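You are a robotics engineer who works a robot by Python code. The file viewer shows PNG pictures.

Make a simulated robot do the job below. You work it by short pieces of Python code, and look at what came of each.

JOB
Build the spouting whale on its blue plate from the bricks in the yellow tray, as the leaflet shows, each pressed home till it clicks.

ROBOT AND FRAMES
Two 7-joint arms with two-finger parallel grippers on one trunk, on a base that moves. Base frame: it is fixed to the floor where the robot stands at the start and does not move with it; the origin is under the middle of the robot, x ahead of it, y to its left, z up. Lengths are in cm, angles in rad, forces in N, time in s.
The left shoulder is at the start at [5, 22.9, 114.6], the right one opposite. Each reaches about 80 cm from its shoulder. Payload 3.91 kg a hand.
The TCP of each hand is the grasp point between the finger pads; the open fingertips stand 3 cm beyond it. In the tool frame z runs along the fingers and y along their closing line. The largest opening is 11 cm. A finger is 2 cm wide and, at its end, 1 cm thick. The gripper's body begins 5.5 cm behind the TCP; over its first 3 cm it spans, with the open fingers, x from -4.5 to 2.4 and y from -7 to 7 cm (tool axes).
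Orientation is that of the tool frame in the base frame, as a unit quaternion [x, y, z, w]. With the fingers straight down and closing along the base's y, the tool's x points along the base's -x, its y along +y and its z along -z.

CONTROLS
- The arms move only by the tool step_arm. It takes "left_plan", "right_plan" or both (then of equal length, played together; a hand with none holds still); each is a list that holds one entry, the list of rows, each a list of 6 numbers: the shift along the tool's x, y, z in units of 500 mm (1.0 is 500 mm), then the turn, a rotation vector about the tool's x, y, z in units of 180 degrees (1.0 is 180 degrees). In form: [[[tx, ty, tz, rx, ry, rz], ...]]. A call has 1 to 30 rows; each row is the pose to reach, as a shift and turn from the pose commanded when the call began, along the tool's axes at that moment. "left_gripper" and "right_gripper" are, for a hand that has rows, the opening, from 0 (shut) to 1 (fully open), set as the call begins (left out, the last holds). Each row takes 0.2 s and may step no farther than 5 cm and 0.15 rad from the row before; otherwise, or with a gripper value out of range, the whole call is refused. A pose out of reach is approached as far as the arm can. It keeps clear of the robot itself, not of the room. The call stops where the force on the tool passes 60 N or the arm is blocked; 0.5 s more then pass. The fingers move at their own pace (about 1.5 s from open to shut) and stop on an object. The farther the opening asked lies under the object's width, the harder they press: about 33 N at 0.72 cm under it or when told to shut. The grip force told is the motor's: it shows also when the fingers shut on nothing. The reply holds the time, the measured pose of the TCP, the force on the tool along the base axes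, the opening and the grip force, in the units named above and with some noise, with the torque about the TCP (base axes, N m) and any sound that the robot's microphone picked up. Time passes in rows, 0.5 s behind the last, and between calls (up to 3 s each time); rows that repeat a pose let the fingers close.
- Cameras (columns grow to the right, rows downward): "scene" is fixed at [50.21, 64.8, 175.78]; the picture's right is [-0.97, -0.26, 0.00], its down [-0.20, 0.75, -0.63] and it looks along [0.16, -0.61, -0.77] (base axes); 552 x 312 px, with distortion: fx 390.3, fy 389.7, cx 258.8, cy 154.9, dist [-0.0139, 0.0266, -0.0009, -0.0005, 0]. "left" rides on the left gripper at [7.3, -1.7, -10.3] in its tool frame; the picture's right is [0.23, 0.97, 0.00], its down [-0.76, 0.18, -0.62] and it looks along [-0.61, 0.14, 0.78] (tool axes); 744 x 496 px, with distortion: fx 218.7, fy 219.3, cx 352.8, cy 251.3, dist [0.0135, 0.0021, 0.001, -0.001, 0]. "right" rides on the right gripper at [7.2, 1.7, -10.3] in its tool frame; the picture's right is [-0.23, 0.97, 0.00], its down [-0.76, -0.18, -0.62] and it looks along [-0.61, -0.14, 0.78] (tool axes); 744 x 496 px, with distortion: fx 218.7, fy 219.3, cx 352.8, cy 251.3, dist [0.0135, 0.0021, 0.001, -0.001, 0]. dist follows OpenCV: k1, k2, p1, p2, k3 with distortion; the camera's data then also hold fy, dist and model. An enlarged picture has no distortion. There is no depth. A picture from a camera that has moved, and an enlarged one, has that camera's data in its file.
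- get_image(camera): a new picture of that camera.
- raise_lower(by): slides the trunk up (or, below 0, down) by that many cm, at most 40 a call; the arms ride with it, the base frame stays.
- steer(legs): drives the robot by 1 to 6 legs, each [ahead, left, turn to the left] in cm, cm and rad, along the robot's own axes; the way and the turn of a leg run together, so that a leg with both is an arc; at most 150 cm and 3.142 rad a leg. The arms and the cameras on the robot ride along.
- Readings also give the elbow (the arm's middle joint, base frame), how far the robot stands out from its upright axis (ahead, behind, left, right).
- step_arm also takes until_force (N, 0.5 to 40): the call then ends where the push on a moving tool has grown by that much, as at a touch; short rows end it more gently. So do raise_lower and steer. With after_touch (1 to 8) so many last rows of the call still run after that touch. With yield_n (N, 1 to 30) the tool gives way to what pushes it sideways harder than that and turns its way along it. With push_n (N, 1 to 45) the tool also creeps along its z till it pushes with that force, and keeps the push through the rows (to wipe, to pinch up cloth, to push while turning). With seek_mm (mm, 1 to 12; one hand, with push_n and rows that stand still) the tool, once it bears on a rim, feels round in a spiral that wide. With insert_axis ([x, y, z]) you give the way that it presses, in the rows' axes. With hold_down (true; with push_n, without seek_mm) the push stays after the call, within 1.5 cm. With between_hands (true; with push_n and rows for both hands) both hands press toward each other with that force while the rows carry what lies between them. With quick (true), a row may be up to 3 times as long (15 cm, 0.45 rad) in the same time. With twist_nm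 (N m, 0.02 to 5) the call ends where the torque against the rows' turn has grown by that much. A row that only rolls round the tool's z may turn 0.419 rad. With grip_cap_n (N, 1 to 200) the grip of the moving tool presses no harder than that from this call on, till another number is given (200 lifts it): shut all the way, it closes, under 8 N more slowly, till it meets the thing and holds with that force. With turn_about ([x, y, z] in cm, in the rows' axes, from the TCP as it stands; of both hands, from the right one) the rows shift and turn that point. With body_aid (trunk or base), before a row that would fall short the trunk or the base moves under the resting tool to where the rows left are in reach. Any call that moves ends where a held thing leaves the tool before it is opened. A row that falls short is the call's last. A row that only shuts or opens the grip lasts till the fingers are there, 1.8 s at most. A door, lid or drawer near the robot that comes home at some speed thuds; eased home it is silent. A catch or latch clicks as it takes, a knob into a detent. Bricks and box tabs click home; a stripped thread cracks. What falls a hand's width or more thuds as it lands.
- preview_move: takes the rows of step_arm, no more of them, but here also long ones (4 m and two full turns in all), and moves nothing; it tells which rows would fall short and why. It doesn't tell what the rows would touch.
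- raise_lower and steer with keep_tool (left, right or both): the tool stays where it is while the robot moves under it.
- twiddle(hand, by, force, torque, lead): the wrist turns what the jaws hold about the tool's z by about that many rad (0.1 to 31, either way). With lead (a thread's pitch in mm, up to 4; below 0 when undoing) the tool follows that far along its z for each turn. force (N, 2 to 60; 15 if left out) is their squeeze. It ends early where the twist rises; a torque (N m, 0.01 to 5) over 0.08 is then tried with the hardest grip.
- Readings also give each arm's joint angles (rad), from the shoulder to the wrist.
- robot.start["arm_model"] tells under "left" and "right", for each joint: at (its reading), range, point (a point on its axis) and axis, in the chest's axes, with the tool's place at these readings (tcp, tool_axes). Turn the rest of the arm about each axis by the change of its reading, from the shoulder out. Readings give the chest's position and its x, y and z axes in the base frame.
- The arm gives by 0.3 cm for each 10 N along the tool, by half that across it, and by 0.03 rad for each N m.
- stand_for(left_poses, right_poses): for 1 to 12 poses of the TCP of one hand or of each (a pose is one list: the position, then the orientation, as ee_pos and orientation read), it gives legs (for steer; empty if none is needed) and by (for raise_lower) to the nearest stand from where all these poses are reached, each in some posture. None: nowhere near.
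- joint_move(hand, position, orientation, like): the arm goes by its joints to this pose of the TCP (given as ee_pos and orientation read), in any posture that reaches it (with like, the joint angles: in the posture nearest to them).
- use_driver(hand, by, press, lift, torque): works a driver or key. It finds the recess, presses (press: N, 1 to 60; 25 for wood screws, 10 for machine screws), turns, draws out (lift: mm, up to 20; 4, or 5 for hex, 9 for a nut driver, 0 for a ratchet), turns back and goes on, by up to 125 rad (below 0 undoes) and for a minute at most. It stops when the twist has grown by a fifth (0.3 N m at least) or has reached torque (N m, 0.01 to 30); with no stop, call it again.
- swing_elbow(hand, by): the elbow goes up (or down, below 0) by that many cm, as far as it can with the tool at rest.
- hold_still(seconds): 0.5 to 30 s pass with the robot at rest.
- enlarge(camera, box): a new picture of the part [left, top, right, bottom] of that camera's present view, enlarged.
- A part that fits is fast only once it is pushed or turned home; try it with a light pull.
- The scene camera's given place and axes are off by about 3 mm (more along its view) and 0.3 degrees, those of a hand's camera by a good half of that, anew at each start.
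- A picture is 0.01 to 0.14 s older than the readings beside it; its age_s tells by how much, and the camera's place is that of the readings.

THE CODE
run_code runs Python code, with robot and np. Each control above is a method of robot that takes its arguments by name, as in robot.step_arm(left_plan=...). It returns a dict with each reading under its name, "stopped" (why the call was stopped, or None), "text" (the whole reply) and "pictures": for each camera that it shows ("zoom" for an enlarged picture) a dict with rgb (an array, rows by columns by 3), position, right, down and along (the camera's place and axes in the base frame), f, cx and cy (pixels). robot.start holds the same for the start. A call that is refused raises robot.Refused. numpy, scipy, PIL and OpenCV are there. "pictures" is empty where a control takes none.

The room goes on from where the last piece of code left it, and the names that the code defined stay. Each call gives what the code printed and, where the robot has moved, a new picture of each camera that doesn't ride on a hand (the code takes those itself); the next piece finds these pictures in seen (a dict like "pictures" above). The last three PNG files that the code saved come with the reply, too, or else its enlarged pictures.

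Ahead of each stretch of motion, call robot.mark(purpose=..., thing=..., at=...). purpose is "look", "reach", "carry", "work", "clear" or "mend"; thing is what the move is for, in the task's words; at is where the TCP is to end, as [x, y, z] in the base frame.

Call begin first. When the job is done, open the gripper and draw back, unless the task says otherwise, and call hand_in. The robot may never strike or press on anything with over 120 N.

Request:
begin()

```text
The code runs in /workdir/runs/start0.
clock: 0.0
left_ee_pos: [41.27, 5.8, 110.01]
left_orientation: [0.0, 1.0, 0.0, 0.001]
left_contact_force: [0.1, -0.4, -0.5]
left_torque: [0.0, -0.01, -0.03]
left_width: 11.01
left_grasp_force: 0.0
left_joint angles: [1.782, 0.417, -1.367, 1.73, -1.326, 1.82, -1.778]
left_elbow: [33.43, 33.98, 121.28]
right_ee_pos: [40.09, -27.08, 113.83]
right_orientation: [0.0, 1.0, 0.0, -0.001]
right_contact_force: [0.3, -0.2, 0.4]
right_torque: [-0.02, -0.01, 0.02]
right_width: 11.02
right_grasp_force: 0.0
right_joint angles: [-0.372, 2.377, 0.593, 1.857, -0.84, 1.436, -2.512]
right_elbow: [15.17, -43.43, 135.39]
trunk travel left (down, up): [-36.6, 13.7]
robot x, y, heading: [0.19, -0.0, -0.001]
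stands out: [45.7, 29.5, 39.8, 51.0]
chest position: [0.05, 0.02, 114.55]
chest axes: [[1.0, 0.0, 0.0], [0.0, 1.0, 0.0], [0.0, 0.0, 1.0]]
at 0 s; pictures: scene
```

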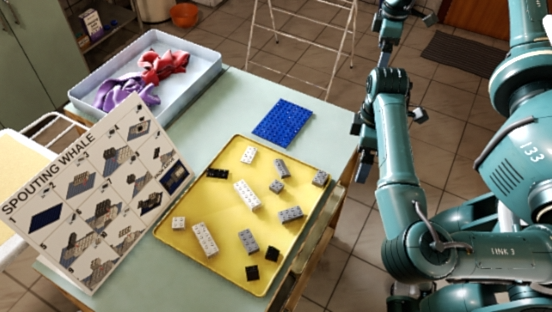

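```python
from PIL import Image
print(robot.start.keys())
print(robot.start['arm_model'])
print({k:v for k,v in robot.start['pictures']['scene'].items() if k!='rgb'})
def sv(r,name,key=None):
    p=r['pictures']; key=key or list(p)[0]
    Image.fromarray(p[key]['rgb'].astype('uint8')).save(name); return p[key]
z1=sv(robot.enlarge(camera='scene',box=[0,85,200,300]),'leaf.png')
z2=sv(robot.enlarge(camera='scene',box=[145,125,345,305]),'tray.png')
z3=sv(robot.enlarge(camera='scene',box=[240,88,330,158]),'plate.png')
print(z1['rgb'].shape,{k:v for k,v in z1.items() if k!='rgb'})
```

```text
dict_keys(['stopped', 'text', 'clock', 'left_ee_pos', 'left_orientation', 'left_contact_force', 'left_torque', 'left_width', 'left_grasp_force', 'left_joint angles', 'left_elbow', 'right_ee_pos', 'right_orientation', 'right_contact_force', 'right_torque', 'right_width', 'right_grasp_force', 'right_joint angles', 'right_elbow', 'trunk travel left (down, up)', 'robot x, y, heading', 'stands out', 'chest position', 'chest axes', 'pictures', 'arm_model'])
{'left': {'at': [1.7825, 0.41696, -1.36607, 1.7298, -1.32645, 1.82108, -1.77814], 'range': [[-1.15192, 2.96706], [-0.40143, 2.56563], [-2.56563, 2.56563], [0.03491, 2.51327], [-2.86234, 2.86234], [-2.00713, 2.00713], [-3.00197, 3.00197]], 'point': [[5.0, 16.46, 0.0], [5.0, 22.9, 0.0], [13.31, 26.67, 1.79], [33.4, 33.66, 6.52], [37.19, 25.08, 9.37], [41.25, 5.74, 14.43], [41.25, 5.73, 8.93]], 'axis': [[0.0, -1.0, 0.0], [-0.2101, 0.0, 0.9777], [-0.8939, -0.4049, -0.1921], [0.2862, -0.1858, -0.94], [-0.199, 0.9481, -0.248], [0.9787, 0.2054, -0.0001], [0.0, 0.0004, 1.0]], 'slides': [False, False, False, False, False, False, False], 'tcp': [41.25, 5.73, -4.57], 'tool_axes': [[-1.0, 0.0004, 0.0], [0.0004, 1.0, -0.0004], [0.0, -0.0004, -1.0]]}, 'right':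 {'at': [-0.37245, 2.37731, 0.59324, 1.8579, -0.8395, 1.43588, -2.5124], 'range': [[-1.15192, 2.96706], [-0.40143, 2.56563], [-2.56563, 2.56563], [0.03491, 2.51327], [-2.86234, 2.86234], [-2.00713, 2.00713], [-3.00197, 3.00197]], 'point': [[5.0, -16.46, 0.0], [5.0, -22.9, 0.0], [7.44, -29.34, 6.25], [14.97, -43.54, 20.96], [23.68, -39.05, 21.0], [40.03, -27.15, 18.26], [40.03, -27.15, 12.76]], 'axis': [[0.0, -1.0, 0.0], [-0.9315, 0.0, 0.3638], [0.2627, -0.692, 0.6725], [-0.312, 0.5986, 0.7378], [0.8014, 0.583, -0.1341], [-0.5882, 0.8087, 0.0003], [0.0001, 0.0005, -1.0]], 'slides': [False, False, False, False, False, False, False], 'tcp': [40.03, -27.15, -0.74], 'tool_axes': [[-1.0, 0.0004, -0.0001], [0.0004, 1.0, 0.0005], [0.0001, 0.0005, -1.0]]}}
{'position': array([ 50.21,  64.8 , 175.78]), 'right': array([-0.9669, -0.255 ,  0.    ]), 'down': array([-0.1974,  0.7487, -0.6328]), 'along': array([ 0.1614, -0.6119, -0.7743]), 'f': 390.3, 'cx': 258.8, 'cy': 154.9, 'fy': 389.7, 'dist': array([-0.0139,  0.0266, -0.0009, -0.0005,  0.    ]), 'model': 'radial', 'age_s': 0.075}
(315, 552, 3) {'position': array([ 50.21,  64.8 , 175.78]), 'right': array([-0.9669, -0.255 ,  0.    ]), 'down': array([-0.1974,  0.7487, -0.6328]), 'along': array([ 0.1614, -0.6119, -0.7743]), 'f': 569.0, 'cx': 432.0, 'cy': 102.0, 'age_s': 0.075}
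at 0 s; pictures: leaf.png, tray.png, plate.png
```

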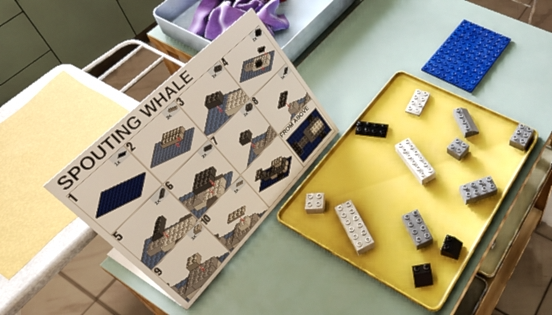

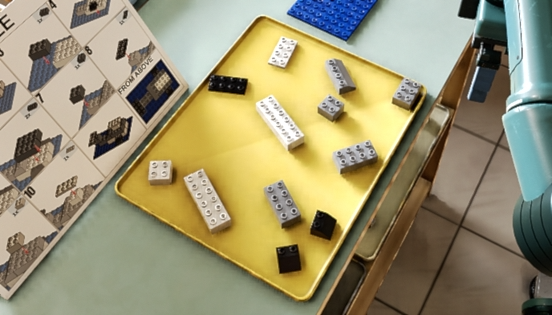

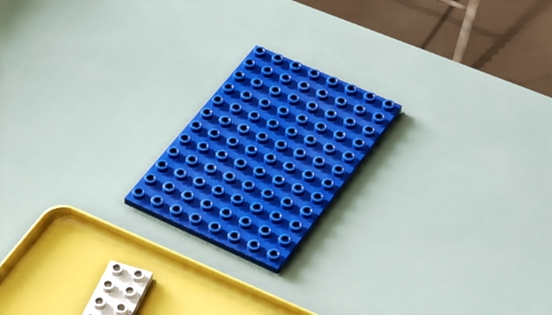

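```python
import cv2
def mosaic(cam,box,S=6,W=552,H=312):
    # returns undistorted pinhole image at scale S
    l,t,r,b=box
    tw,th=W//6,H//6
    tiles=[]
    for y in range(t,b,th-6):
        for x in range(l,r,tw-8):
            x0=max(0,min(x,W-tw)); y0=max(0,min(y,H-th))
            z=robot.enlarge(camera=cam,box=[x0,y0,x0+tw,y0+th])['pictures']['zoom']
            tiles.append(z)
    return tiles
def proj(c,P):
    P=np.asarray(P,float); d=P-c['position']
    z=d@c['along']; x=d@c['right']/z; y=d@c['down']/z
    if 'dist' in c and c['dist'] is not None:
        k1,k2,p1,p2,k3=c['dist']; r2=x*x+y*y; k=1+k1*r2+k2*r2**2+k3*r2**3
        x,y=x*k+2*p1*x*y+p2*(r2+2*x*x), y*k+p1*(r2+2*y*y)+2*p2*x*y
    return np.stack([c['f']*x+c['cx'],c.get('fy',c['f'])*y+c['cy']],-1)
def ray(c,uv):
    uv=np.asarray(uv,float)
    x=(uv[...,0]-c['cx'])/c['f']; y=(uv[...,1]-c['cy'])/c.get('fy',c['f'])
    if 'dist' in c and c['dist'] is not None:
        p=cv2.undistortPoints(np.stack([x,y],-1).reshape(-1,1,2),np.eye(3),np.array(c['dist'],float)).reshape(uv.shape)
        x,y=p[...,0],p[...,1]
    d=x[...,None]*c['right']+y[...,None]*c['down']+c['along']
    return d/np.linalg.norm(d,axis=-1,keepdims=True)
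def onz(c,uv,z):
    d=ray(c,uv); t=(z-c['position'][2])/d[...,2]
    return c['position']+d*t[...,None]
def render(tiles,P):
    acc=np.zeros(P.shape[:2]+(3,)); ws=np.zeros(P.shape[:2])
    for c in tiles:
        uv=proj(c,P).astype('float32'); h,w=c['rgb'].shape[:2]
        wt=np.clip(np.minimum(np.minimum(uv[...,0],w-1-uv[...,0]),np.minimum(uv[...,1],h-1-uv[...,1])),0,20)
        wt=wt*(((P-c['position'])@c['along'])>0)
        if wt.max()<=0: continue
        im=cv2.remap(c['rgb'].astype('float32'),uv[...,0],uv[...,1],cv2.INTER_CUBIC,borderMode=cv2.BORDER_REPLICATE)
        acc+=im*wt[...,None]; ws+=wt
    return np.clip(acc/np.maximum(ws,1e-6)[...,None],0,255).astype('uint8')
T0=mosaic('scene',[0,80,345,312])
print(len(T0),T0[0]['f'],T0[0]['rgb'].shape)
sc=robot.start['pictures']['scene']
# leaflet corners in z1
cz=np.array([[44,186],[250,10],[340,137],[187,308]],float)
Hm=cv2.getPerspectiveTransform(np.float32([[0,0],[1680,0],[1680,1190],[0,1190]]),cz.astype('float32'))
g=np.stack(np.meshgrid(np.arange(1680),np.arange(1190)),-1).astype('float32')
uv=cv2.perspectiveTransform(g.reshape(-1,1,2),Hm).reshape(g.shape)
L=render(T0,z1['position']+100*ray(z1,uv))
Image.fromarray(L).save('leaf.png')
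```

```text
30 2345.8 (315, 552, 3)
at 0 s; pictures: leaf.png
```

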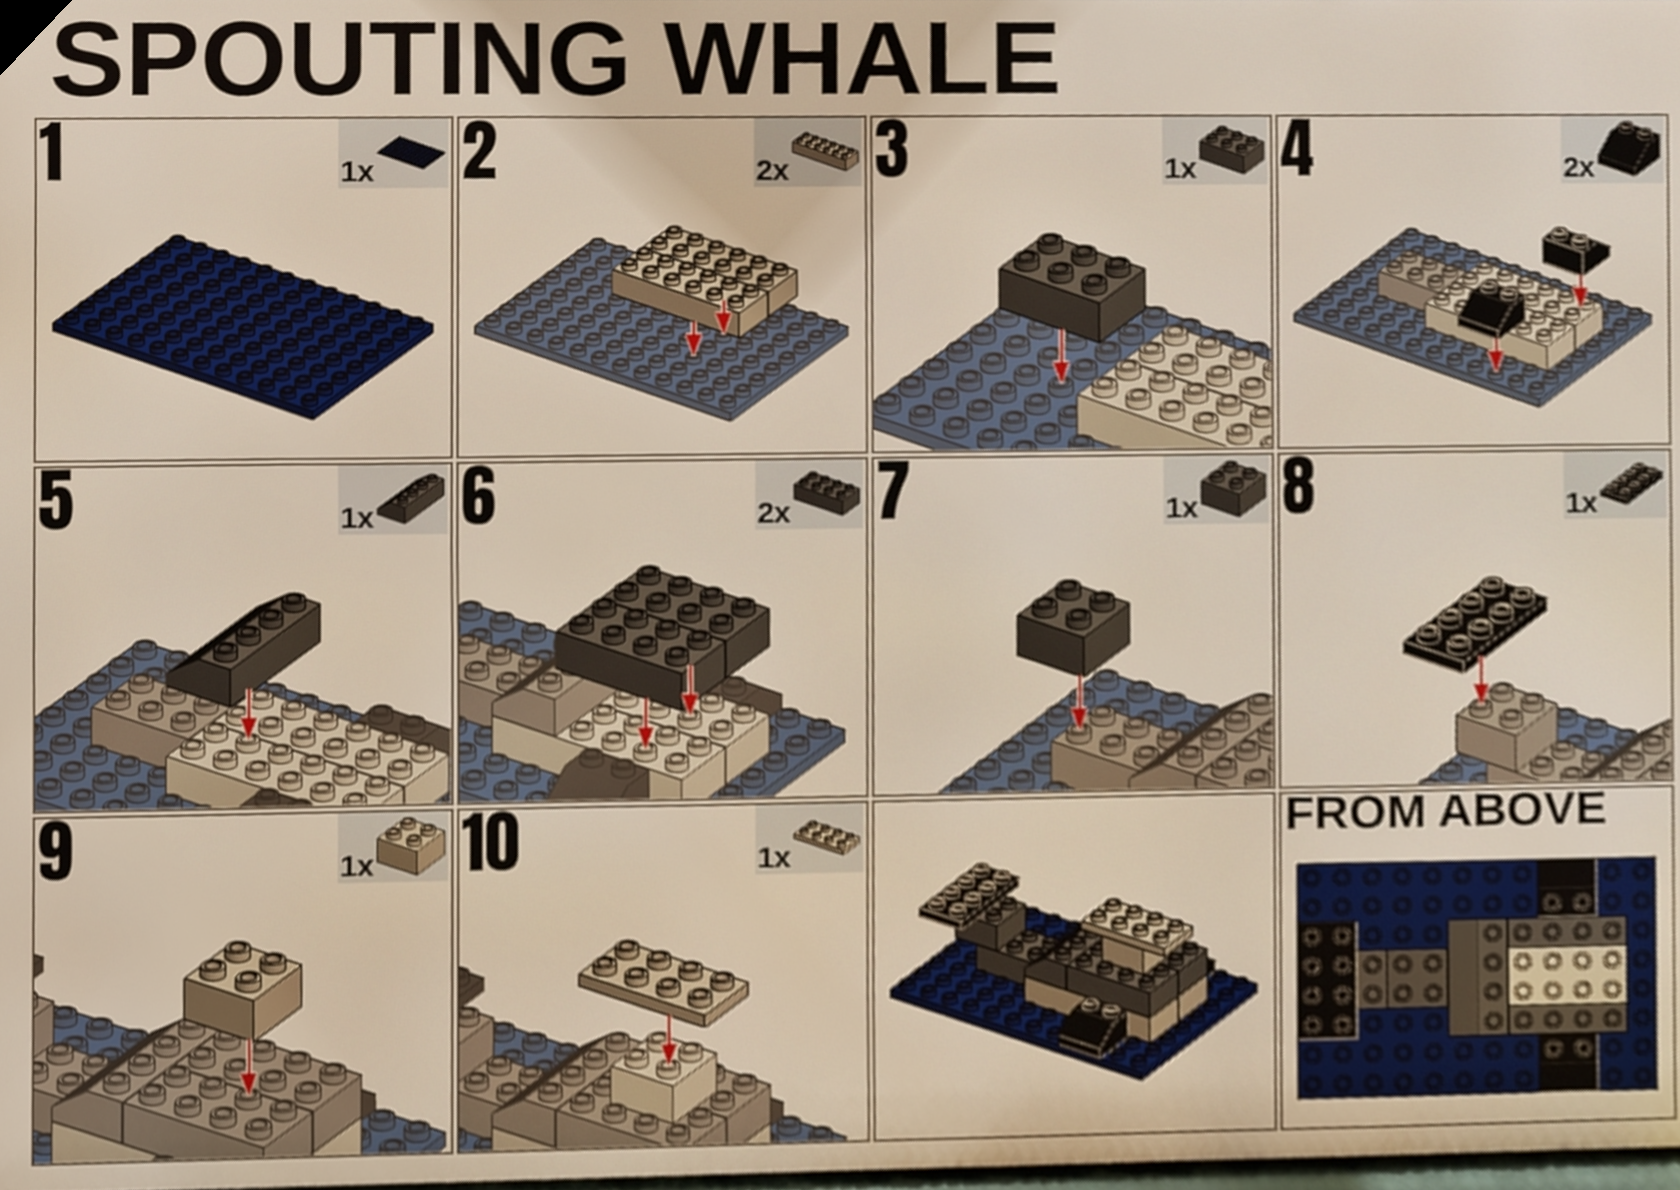

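```python
Image.fromarray(L[790:1140,870:1680]).resize((1620,700),Image.LANCZOS).save('a.png')
Image.fromarray(L[110:800,870:1680]).resize((1620,1380),Image.LANCZOS).save('b.png')
g=np.stack(np.meshgrid(np.arange(145,345,1/7),np.arange(88,305,1/7)),-1)
M=render(T0,sc['position']+100*ray(sc,g))
Image.fromarray(M).save('c.png')
```

```text
at 0 s; pictures: a.png, b.png, c.png
```

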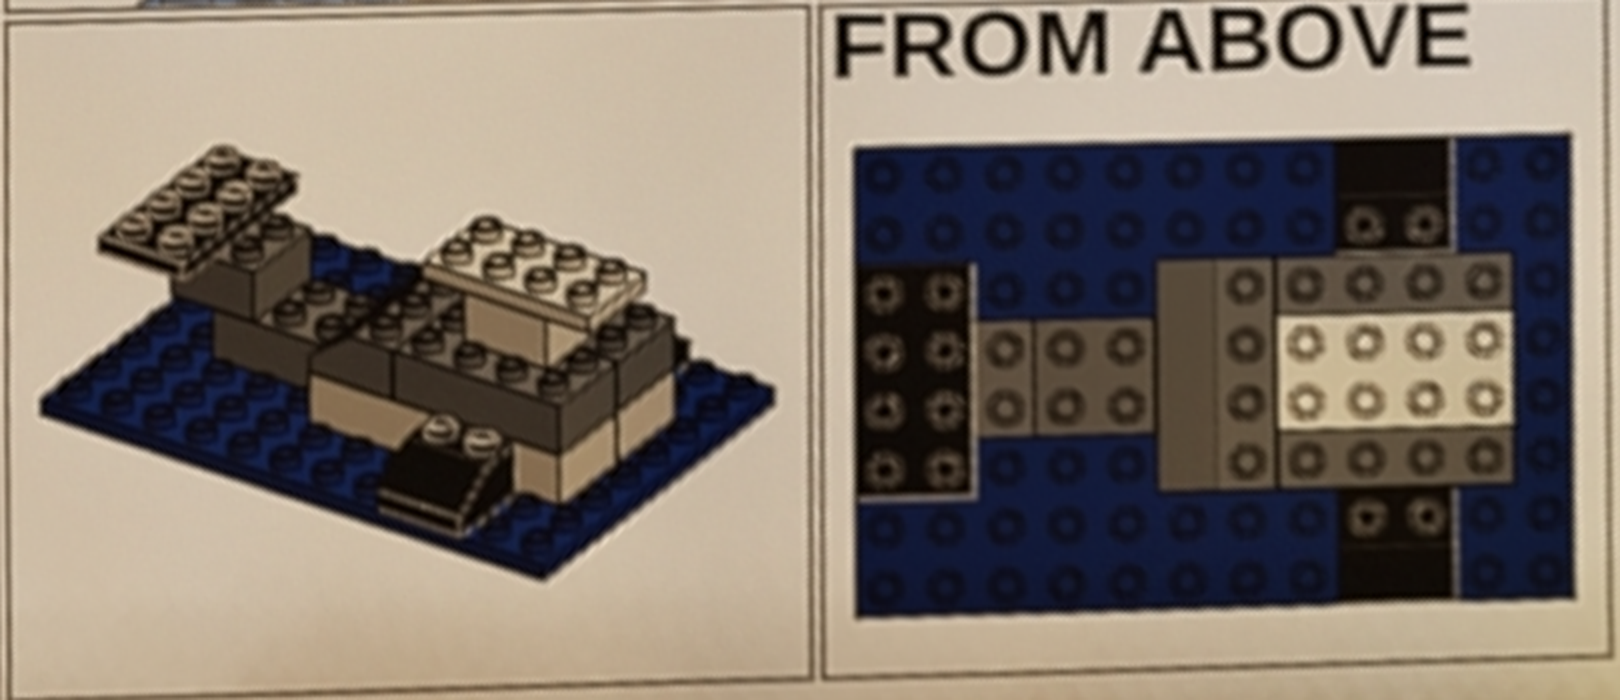

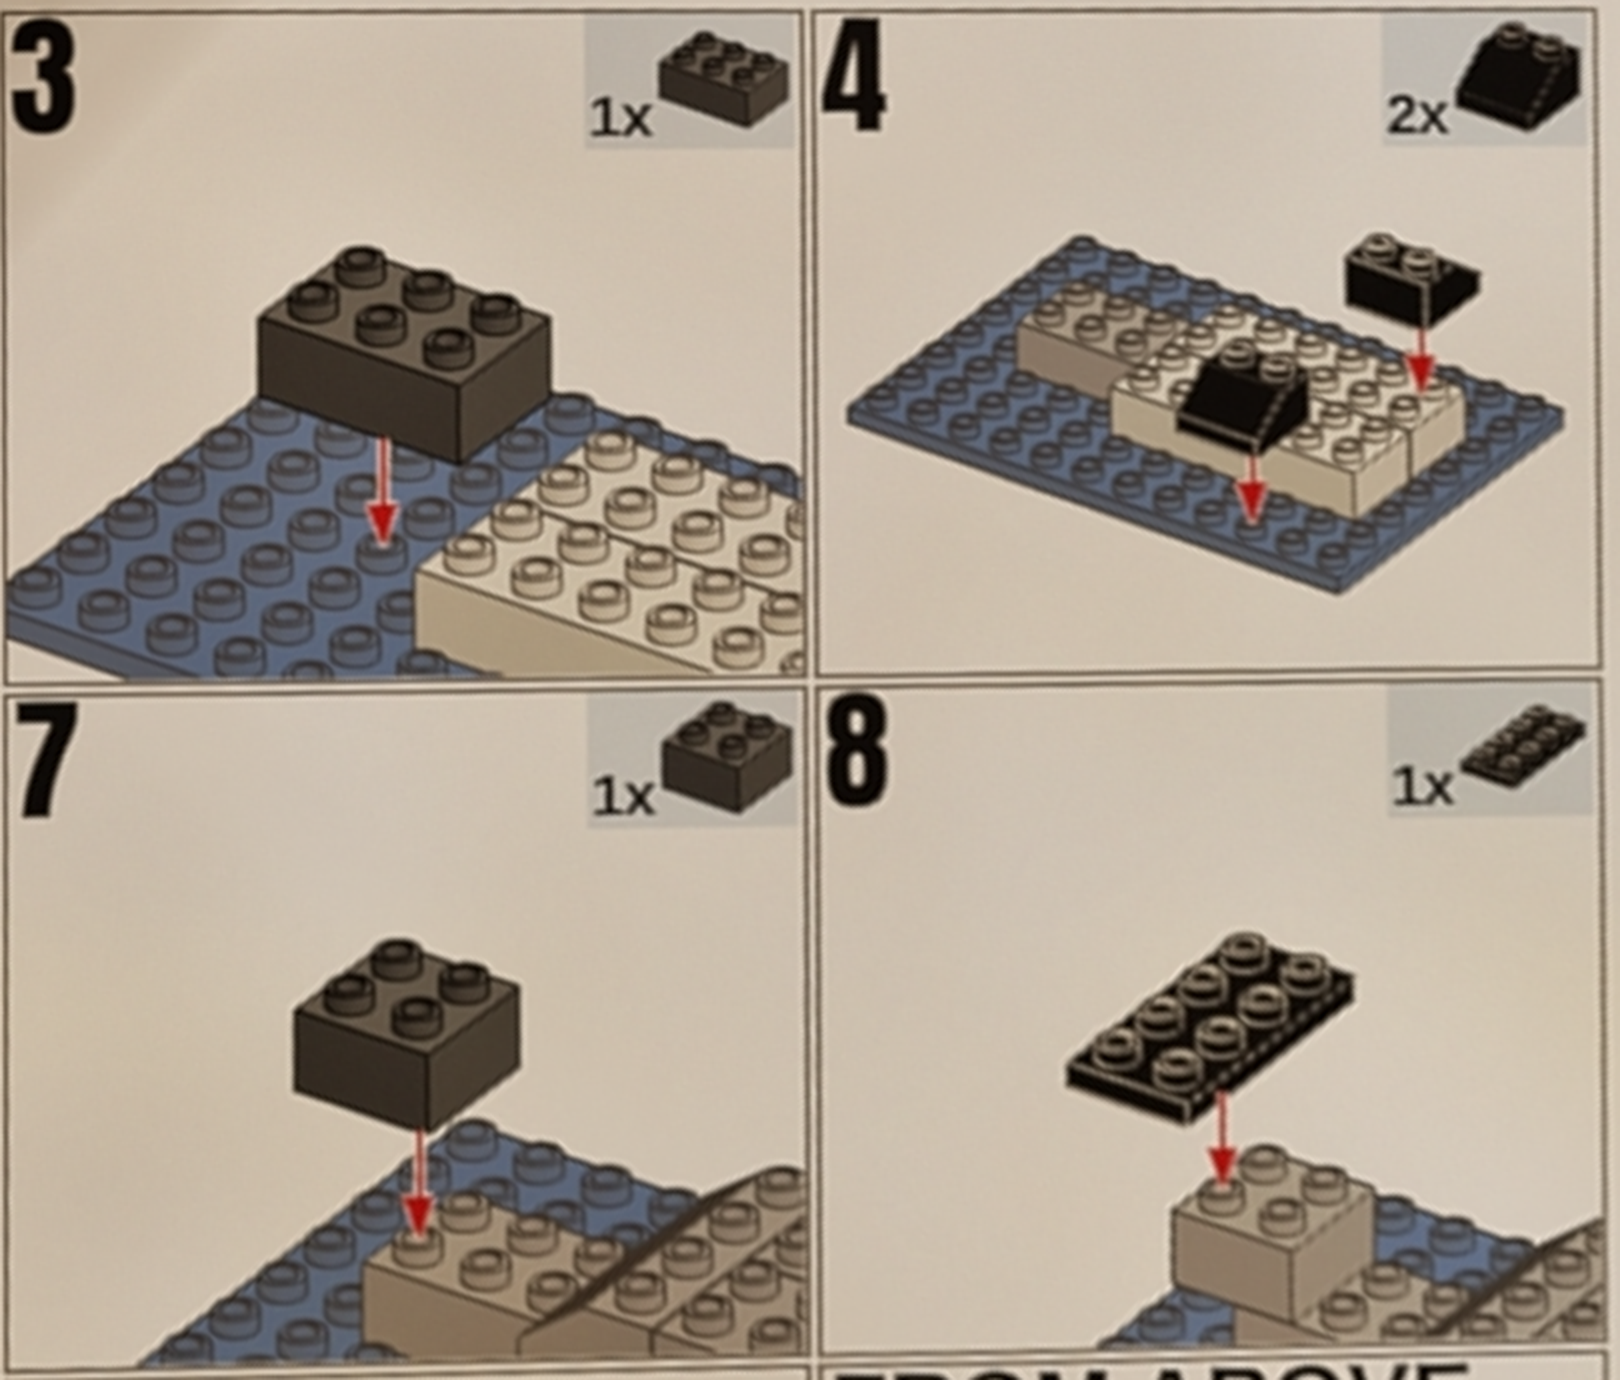

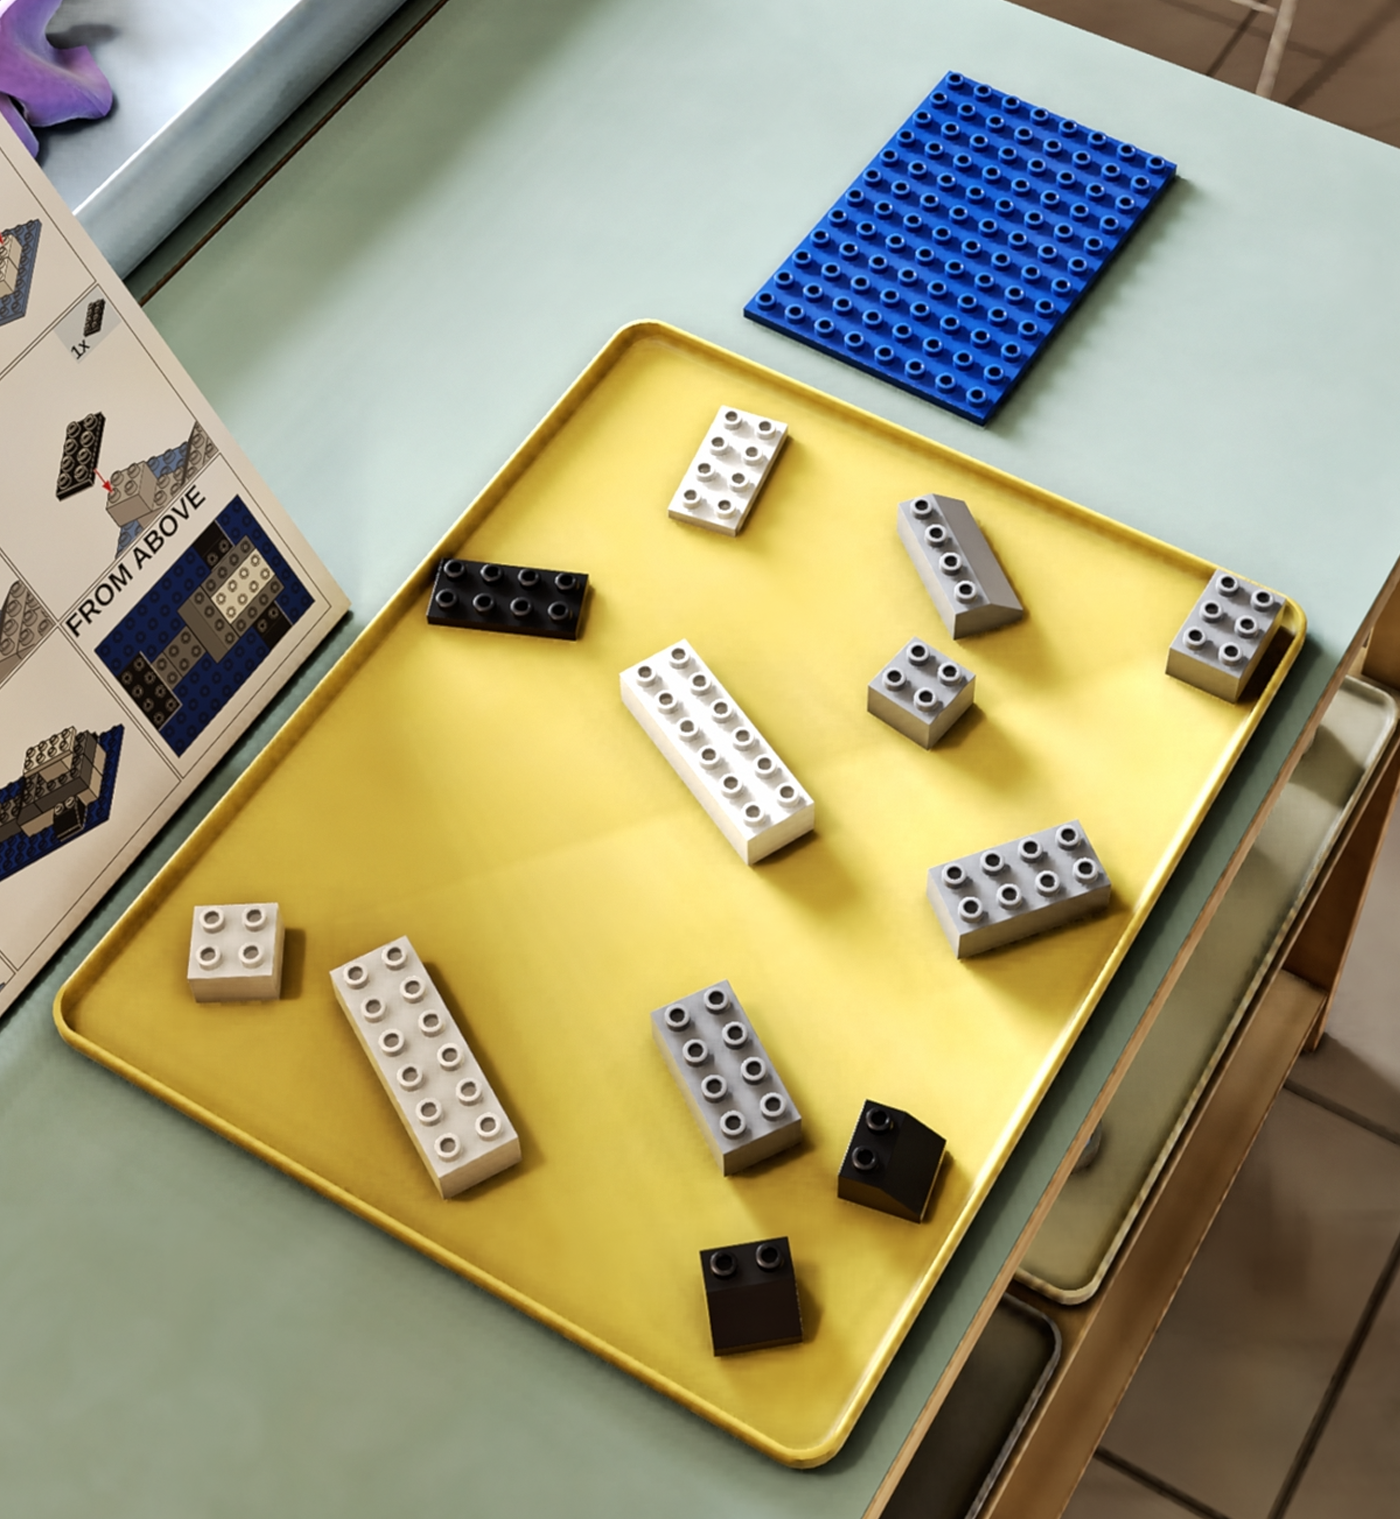

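```python
cl=sv(robot.get_image(camera='left'),'l.png'); cr=sv(robot.get_image(camera='right'),'r.png')
print({k:v for k,v in cl.items() if k!='rgb'});print({k:v for k,v in cr.items() if k!='rgb'})
Image.fromarray(L[450:1170,20:880]).resize((1720,1440),Image.LANCZOS).save('b.png')
```

```text
{'position': array([ 33.99,   4.04, 120.46]), 'right': array([-0.2274,  0.9738, -0.001 ]), 'down': array([0.7613, 0.1784, 0.6233]), 'along': array([ 0.6071,  0.141 , -0.7819]), 'f': 218.7, 'cx': 352.8, 'cy': 251.3, 'fy': 219.3, 'dist': array([ 0.0135,  0.0021,  0.001 , -0.001 ,  0.    ]), 'model': 'radial', 'age_s': 0.077}
{'position': array([ 32.74, -25.38, 124.09]), 'right': array([2.276e-01, 9.738e-01, 1.000e-04]), 'down': array([ 0.7619, -0.1782,  0.6227]), 'along': array([ 0.6065, -0.1417, -0.7824]), 'f': 218.7, 'cx': 352.8, 'cy': 251.3, 'fy': 219.3, 'dist': array([ 0.0135,  0.0021,  0.001 , -0.001 ,  0.    ]), 'model': 'radial', 'age_s': 0.073}
at 0 s; pictures: l.png, r.png, b.png
```

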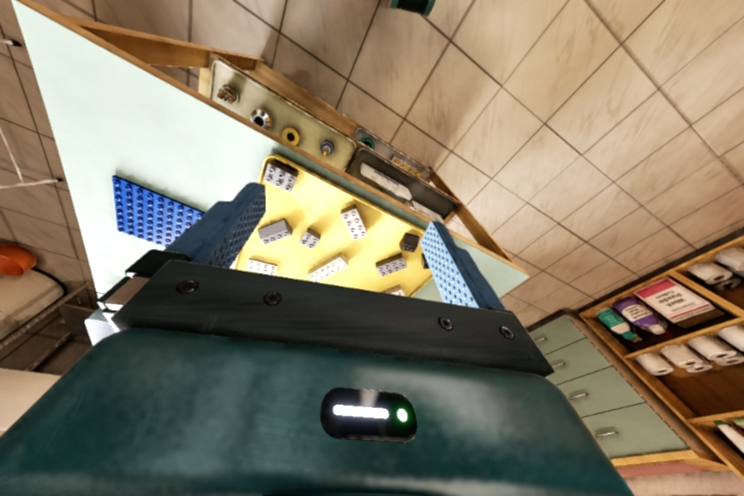

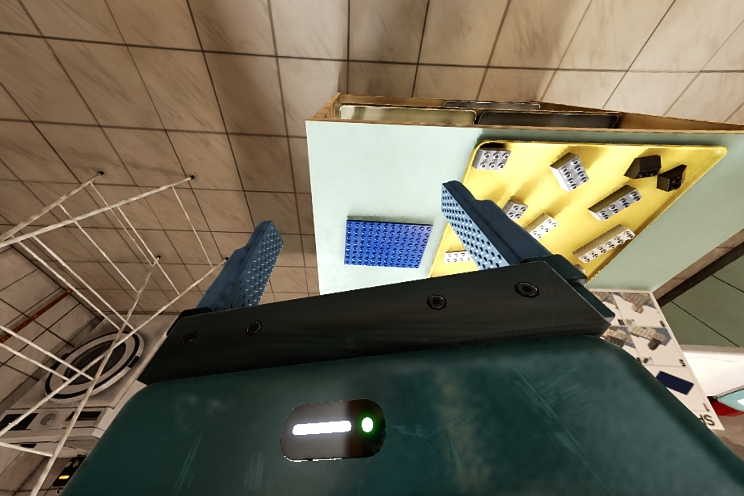

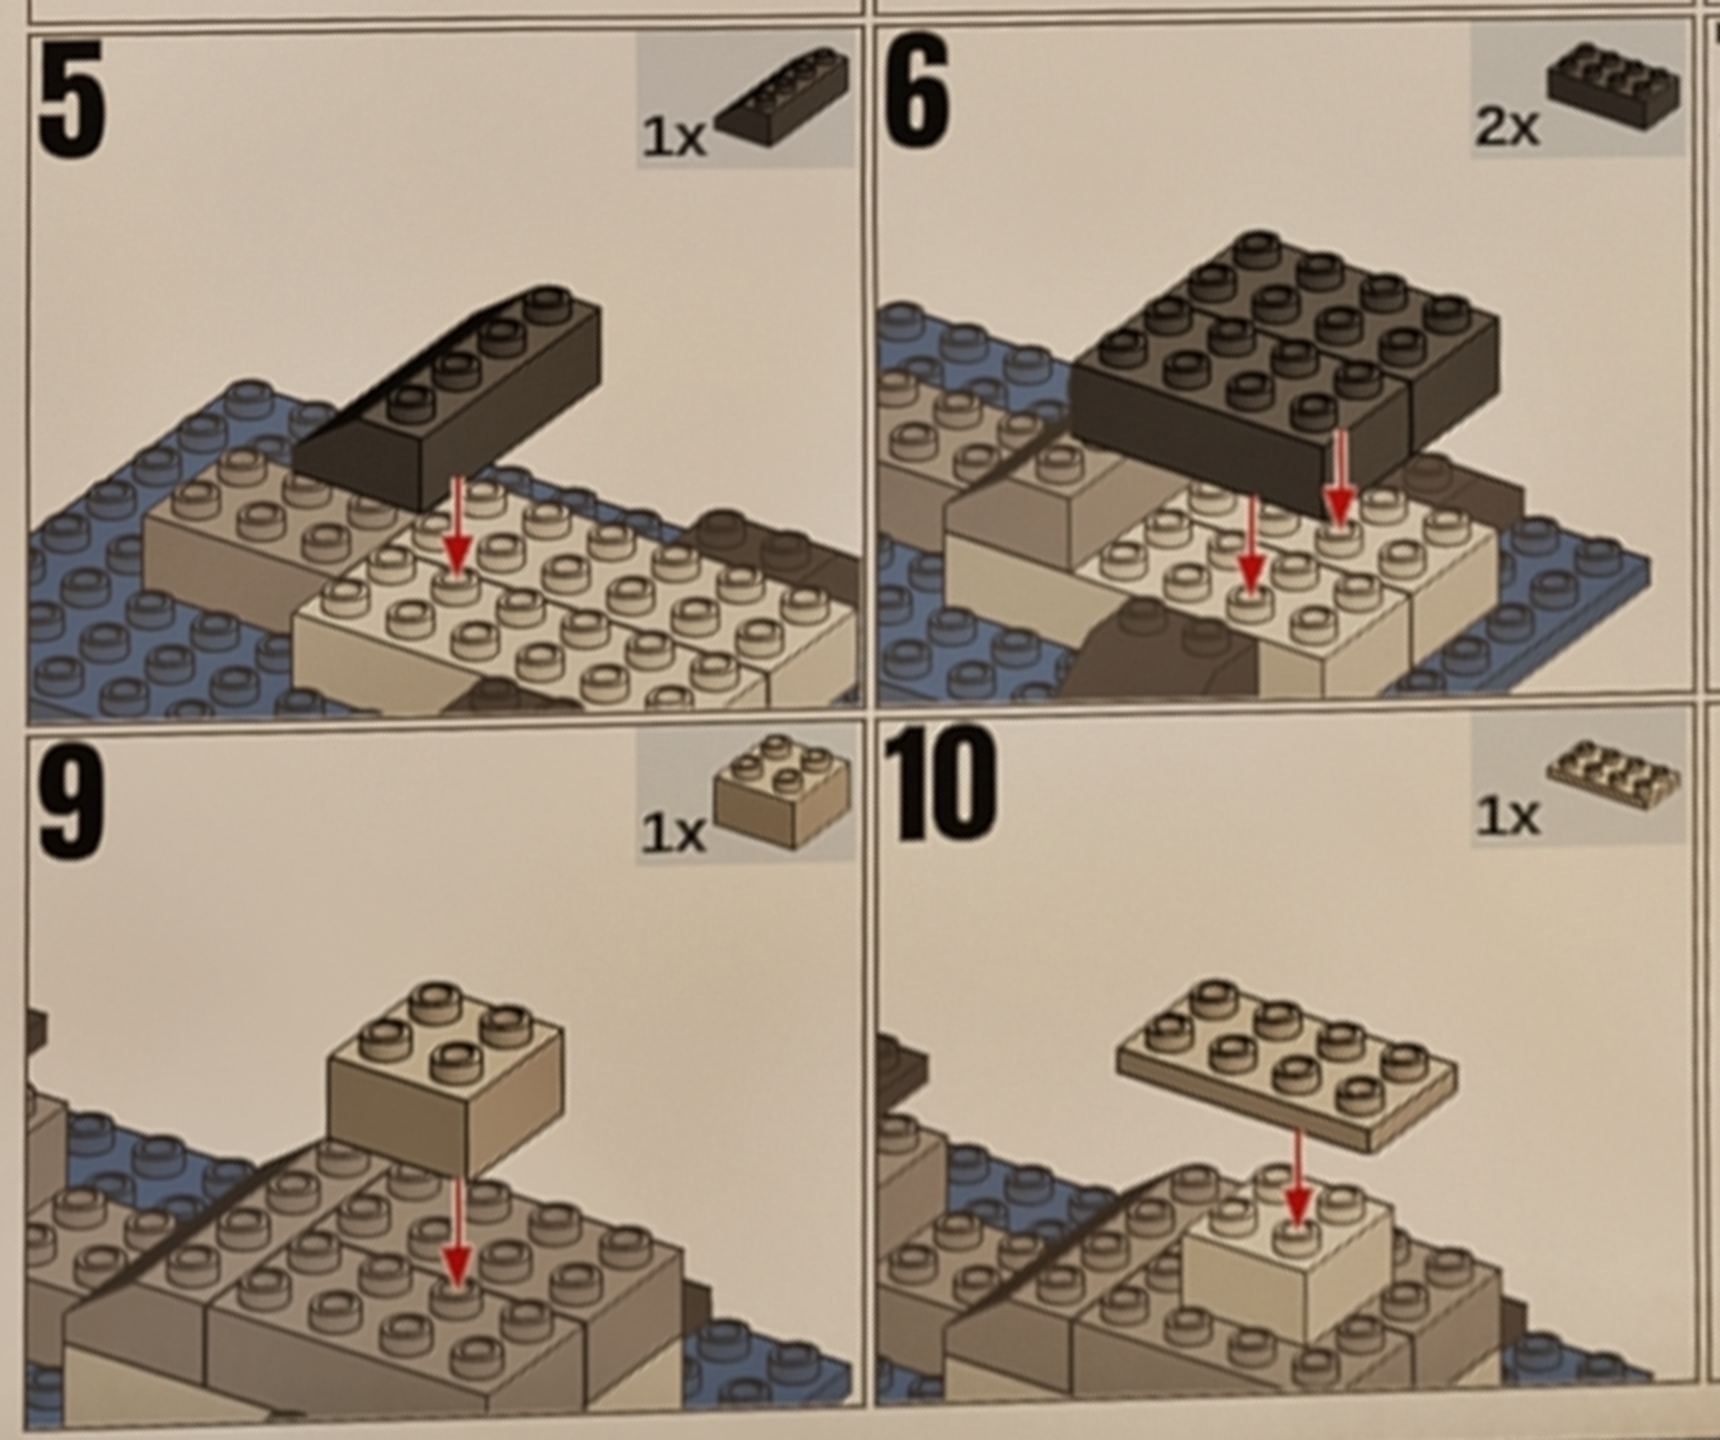

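```python
TL0=mosaic('left',[100,145,460,300],W=744,H=496)
TR0=mosaic('right',[330,130,735,290],W=744,H=496)
print(len(TL0),TL0[0]['rgb'].shape,TL0[0]['f'])
def view(tiles,c,box,S):
    g=np.stack(np.meshgrid(np.arange(box[0],box[2],1/S),np.arange(box[1],box[3],1/S)),-1)
    return render(tiles,c['position']+100*ray(c,g))
Image.fromarray(view(TR0,cr,[335,205,445,280],12)).save('a.png')
Image.fromarray(view(TL0,cl,[100,145,460,300],5)).save('b.png')
def tri(obs):
    A=np.zeros((3,3));b=np.zeros(3)
    for c,uv in obs:
        d=ray(c,np.array(uv,float)); Mx=np.eye(3)-np.outer(d,d); A+=Mx; b+=Mx@c['position']
    P=np.linalg.solve(A,b)
    return P,[float(np.linalg.norm(np.cross(P-c['position'],ray(c,np.array(uv,float))))) for c,uv in obs]
s=lambda x,y:(145+x/7,88+y/7)
print(tri([(sc,s(1177,163)),(cr,(347,219)),(cl,(113,177))]))
print(tri([(sc,s(948,70)),(cr,(344,264)),(cl,(118,231))]))
print(tri([(sc,s(744,312)),(cr,(419,268))]))
print(tri([(sc,s(986,417)),(cr,(433,226))]))
```

```text
12 (500, 744, 3) 1346.7
(array([ 56.46711293, -32.25029222,  82.60441729]), [0.2546880862181617, 0.5012737978767328, 0.4596893674622055])
(array([ 68.83294587, -36.16840293,  82.45631402]), [0.2490852911473816, 0.24992723521358326, 0.40842301250375196])
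(array([ 74.41975331, -17.46899446,  82.33042023]), [0.01806204309681831, 0.0180620430968391])
(array([ 62.15005618, -13.91651968,  82.473262  ]), [0.07341168021592466, 0.0734116802159358])
at 0 s; pictures: a.png, b.png
```

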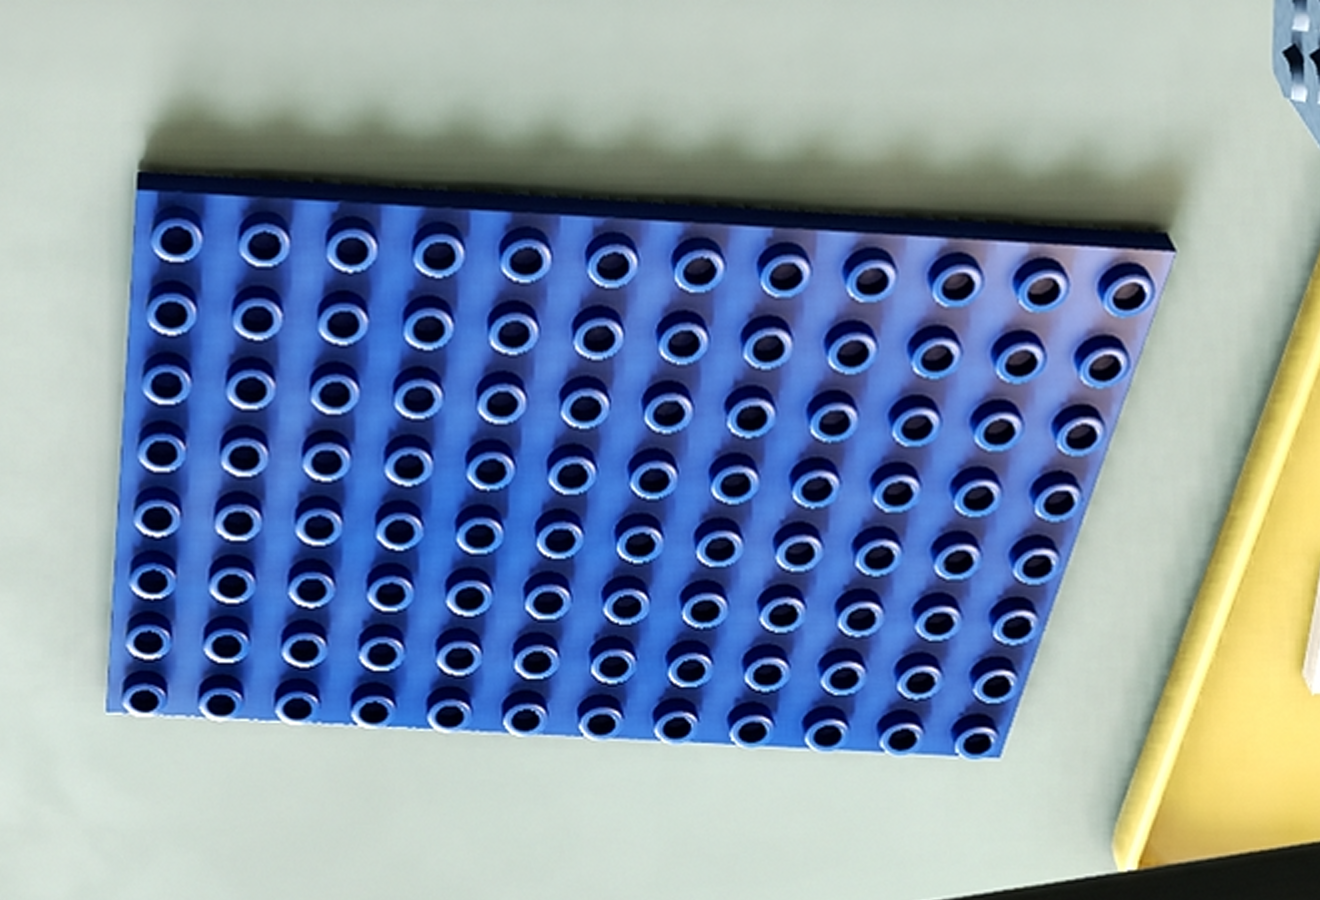

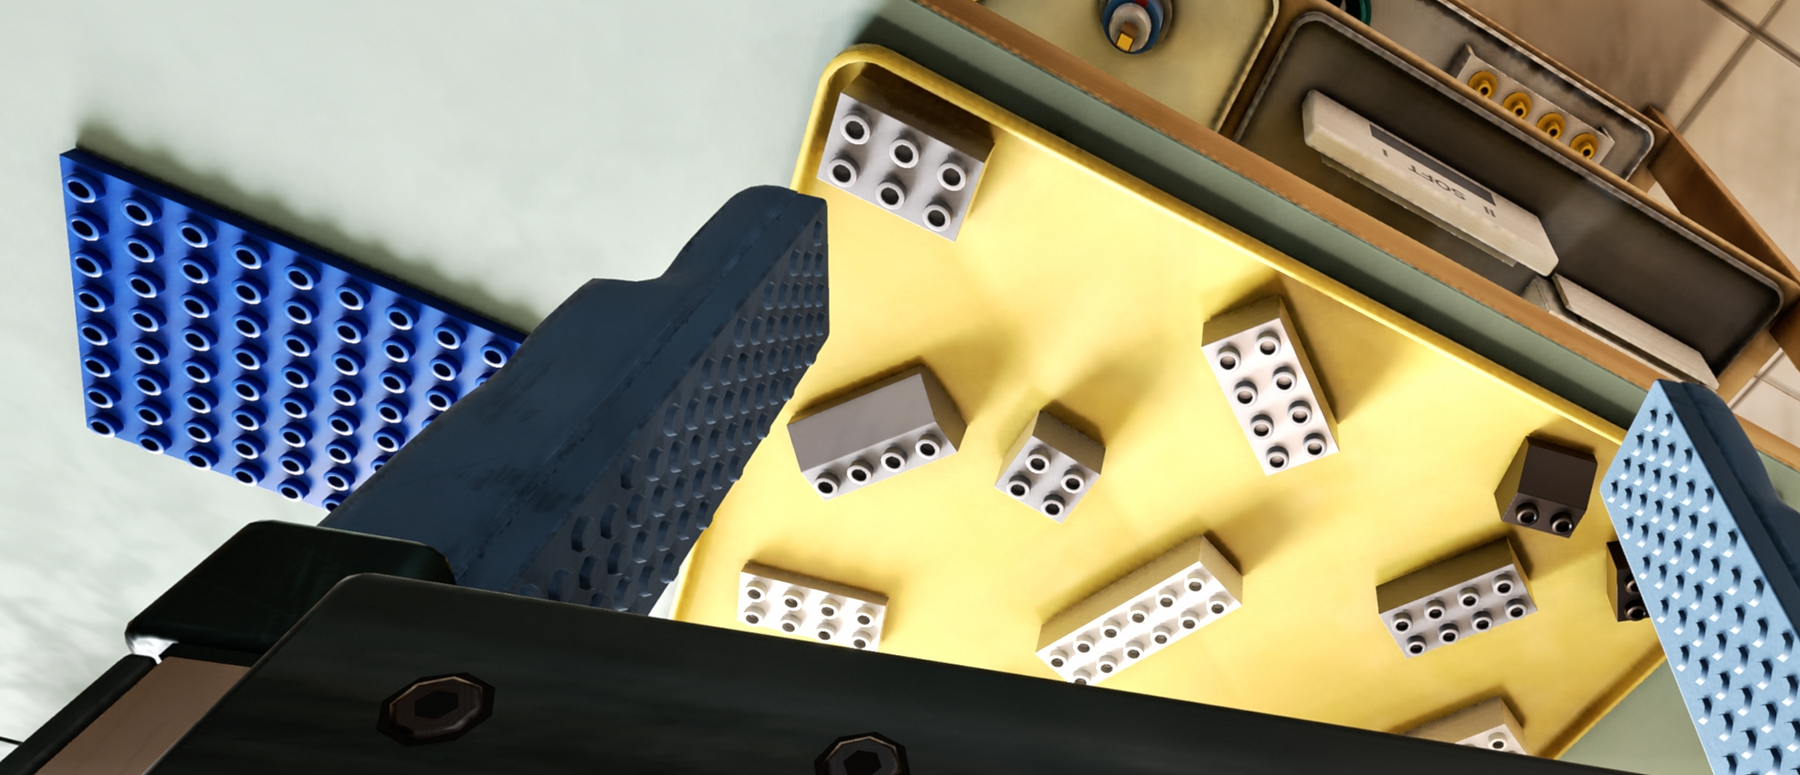

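```python
def ortho(tiles,xr,yr,z,S,grid=None):
    # image: up = +x, left = +y
    xs=np.arange(xr[1],xr[0],-1/S); ys=np.arange(yr[1],yr[0],-1/S)
    Y,X=np.meshgrid(ys,xs); P=np.stack([X,Y,np.full_like(X,z)],-1)
    im=render(tiles,P).copy()
    if grid:
        for x in np.arange(np.ceil(xr[0]/grid)*grid,xr[1],grid):
            v=int(round((xr[1]-x)*S)); cv2.line(im,(0,v),(im.shape[1],v),(255,0,0),1); cv2.putText(im,'%g'%x,(2,v-2),0,0.5,(255,0,0),1)
        for y in np.arange(np.ceil(yr[0]/grid)*grid,yr[1],grid):
            u=int(round((yr[1]-y)*S)); cv2.line(im,(u,0),(u,im.shape[0]),(255,0,0),1); cv2.putText(im,'%g'%y,(u+2,14),0,0.5,(255,0,0),1)
    return im
Image.fromarray(ortho(T0,[42,105],[-45,45],84.2,18,5)).save('a.png')
Image.fromarray(ortho([sc],[10,140],[-70,70],81.8,9,10)).save('b.png')
```

```text
at 0 s; pictures: a.png, b.png
```

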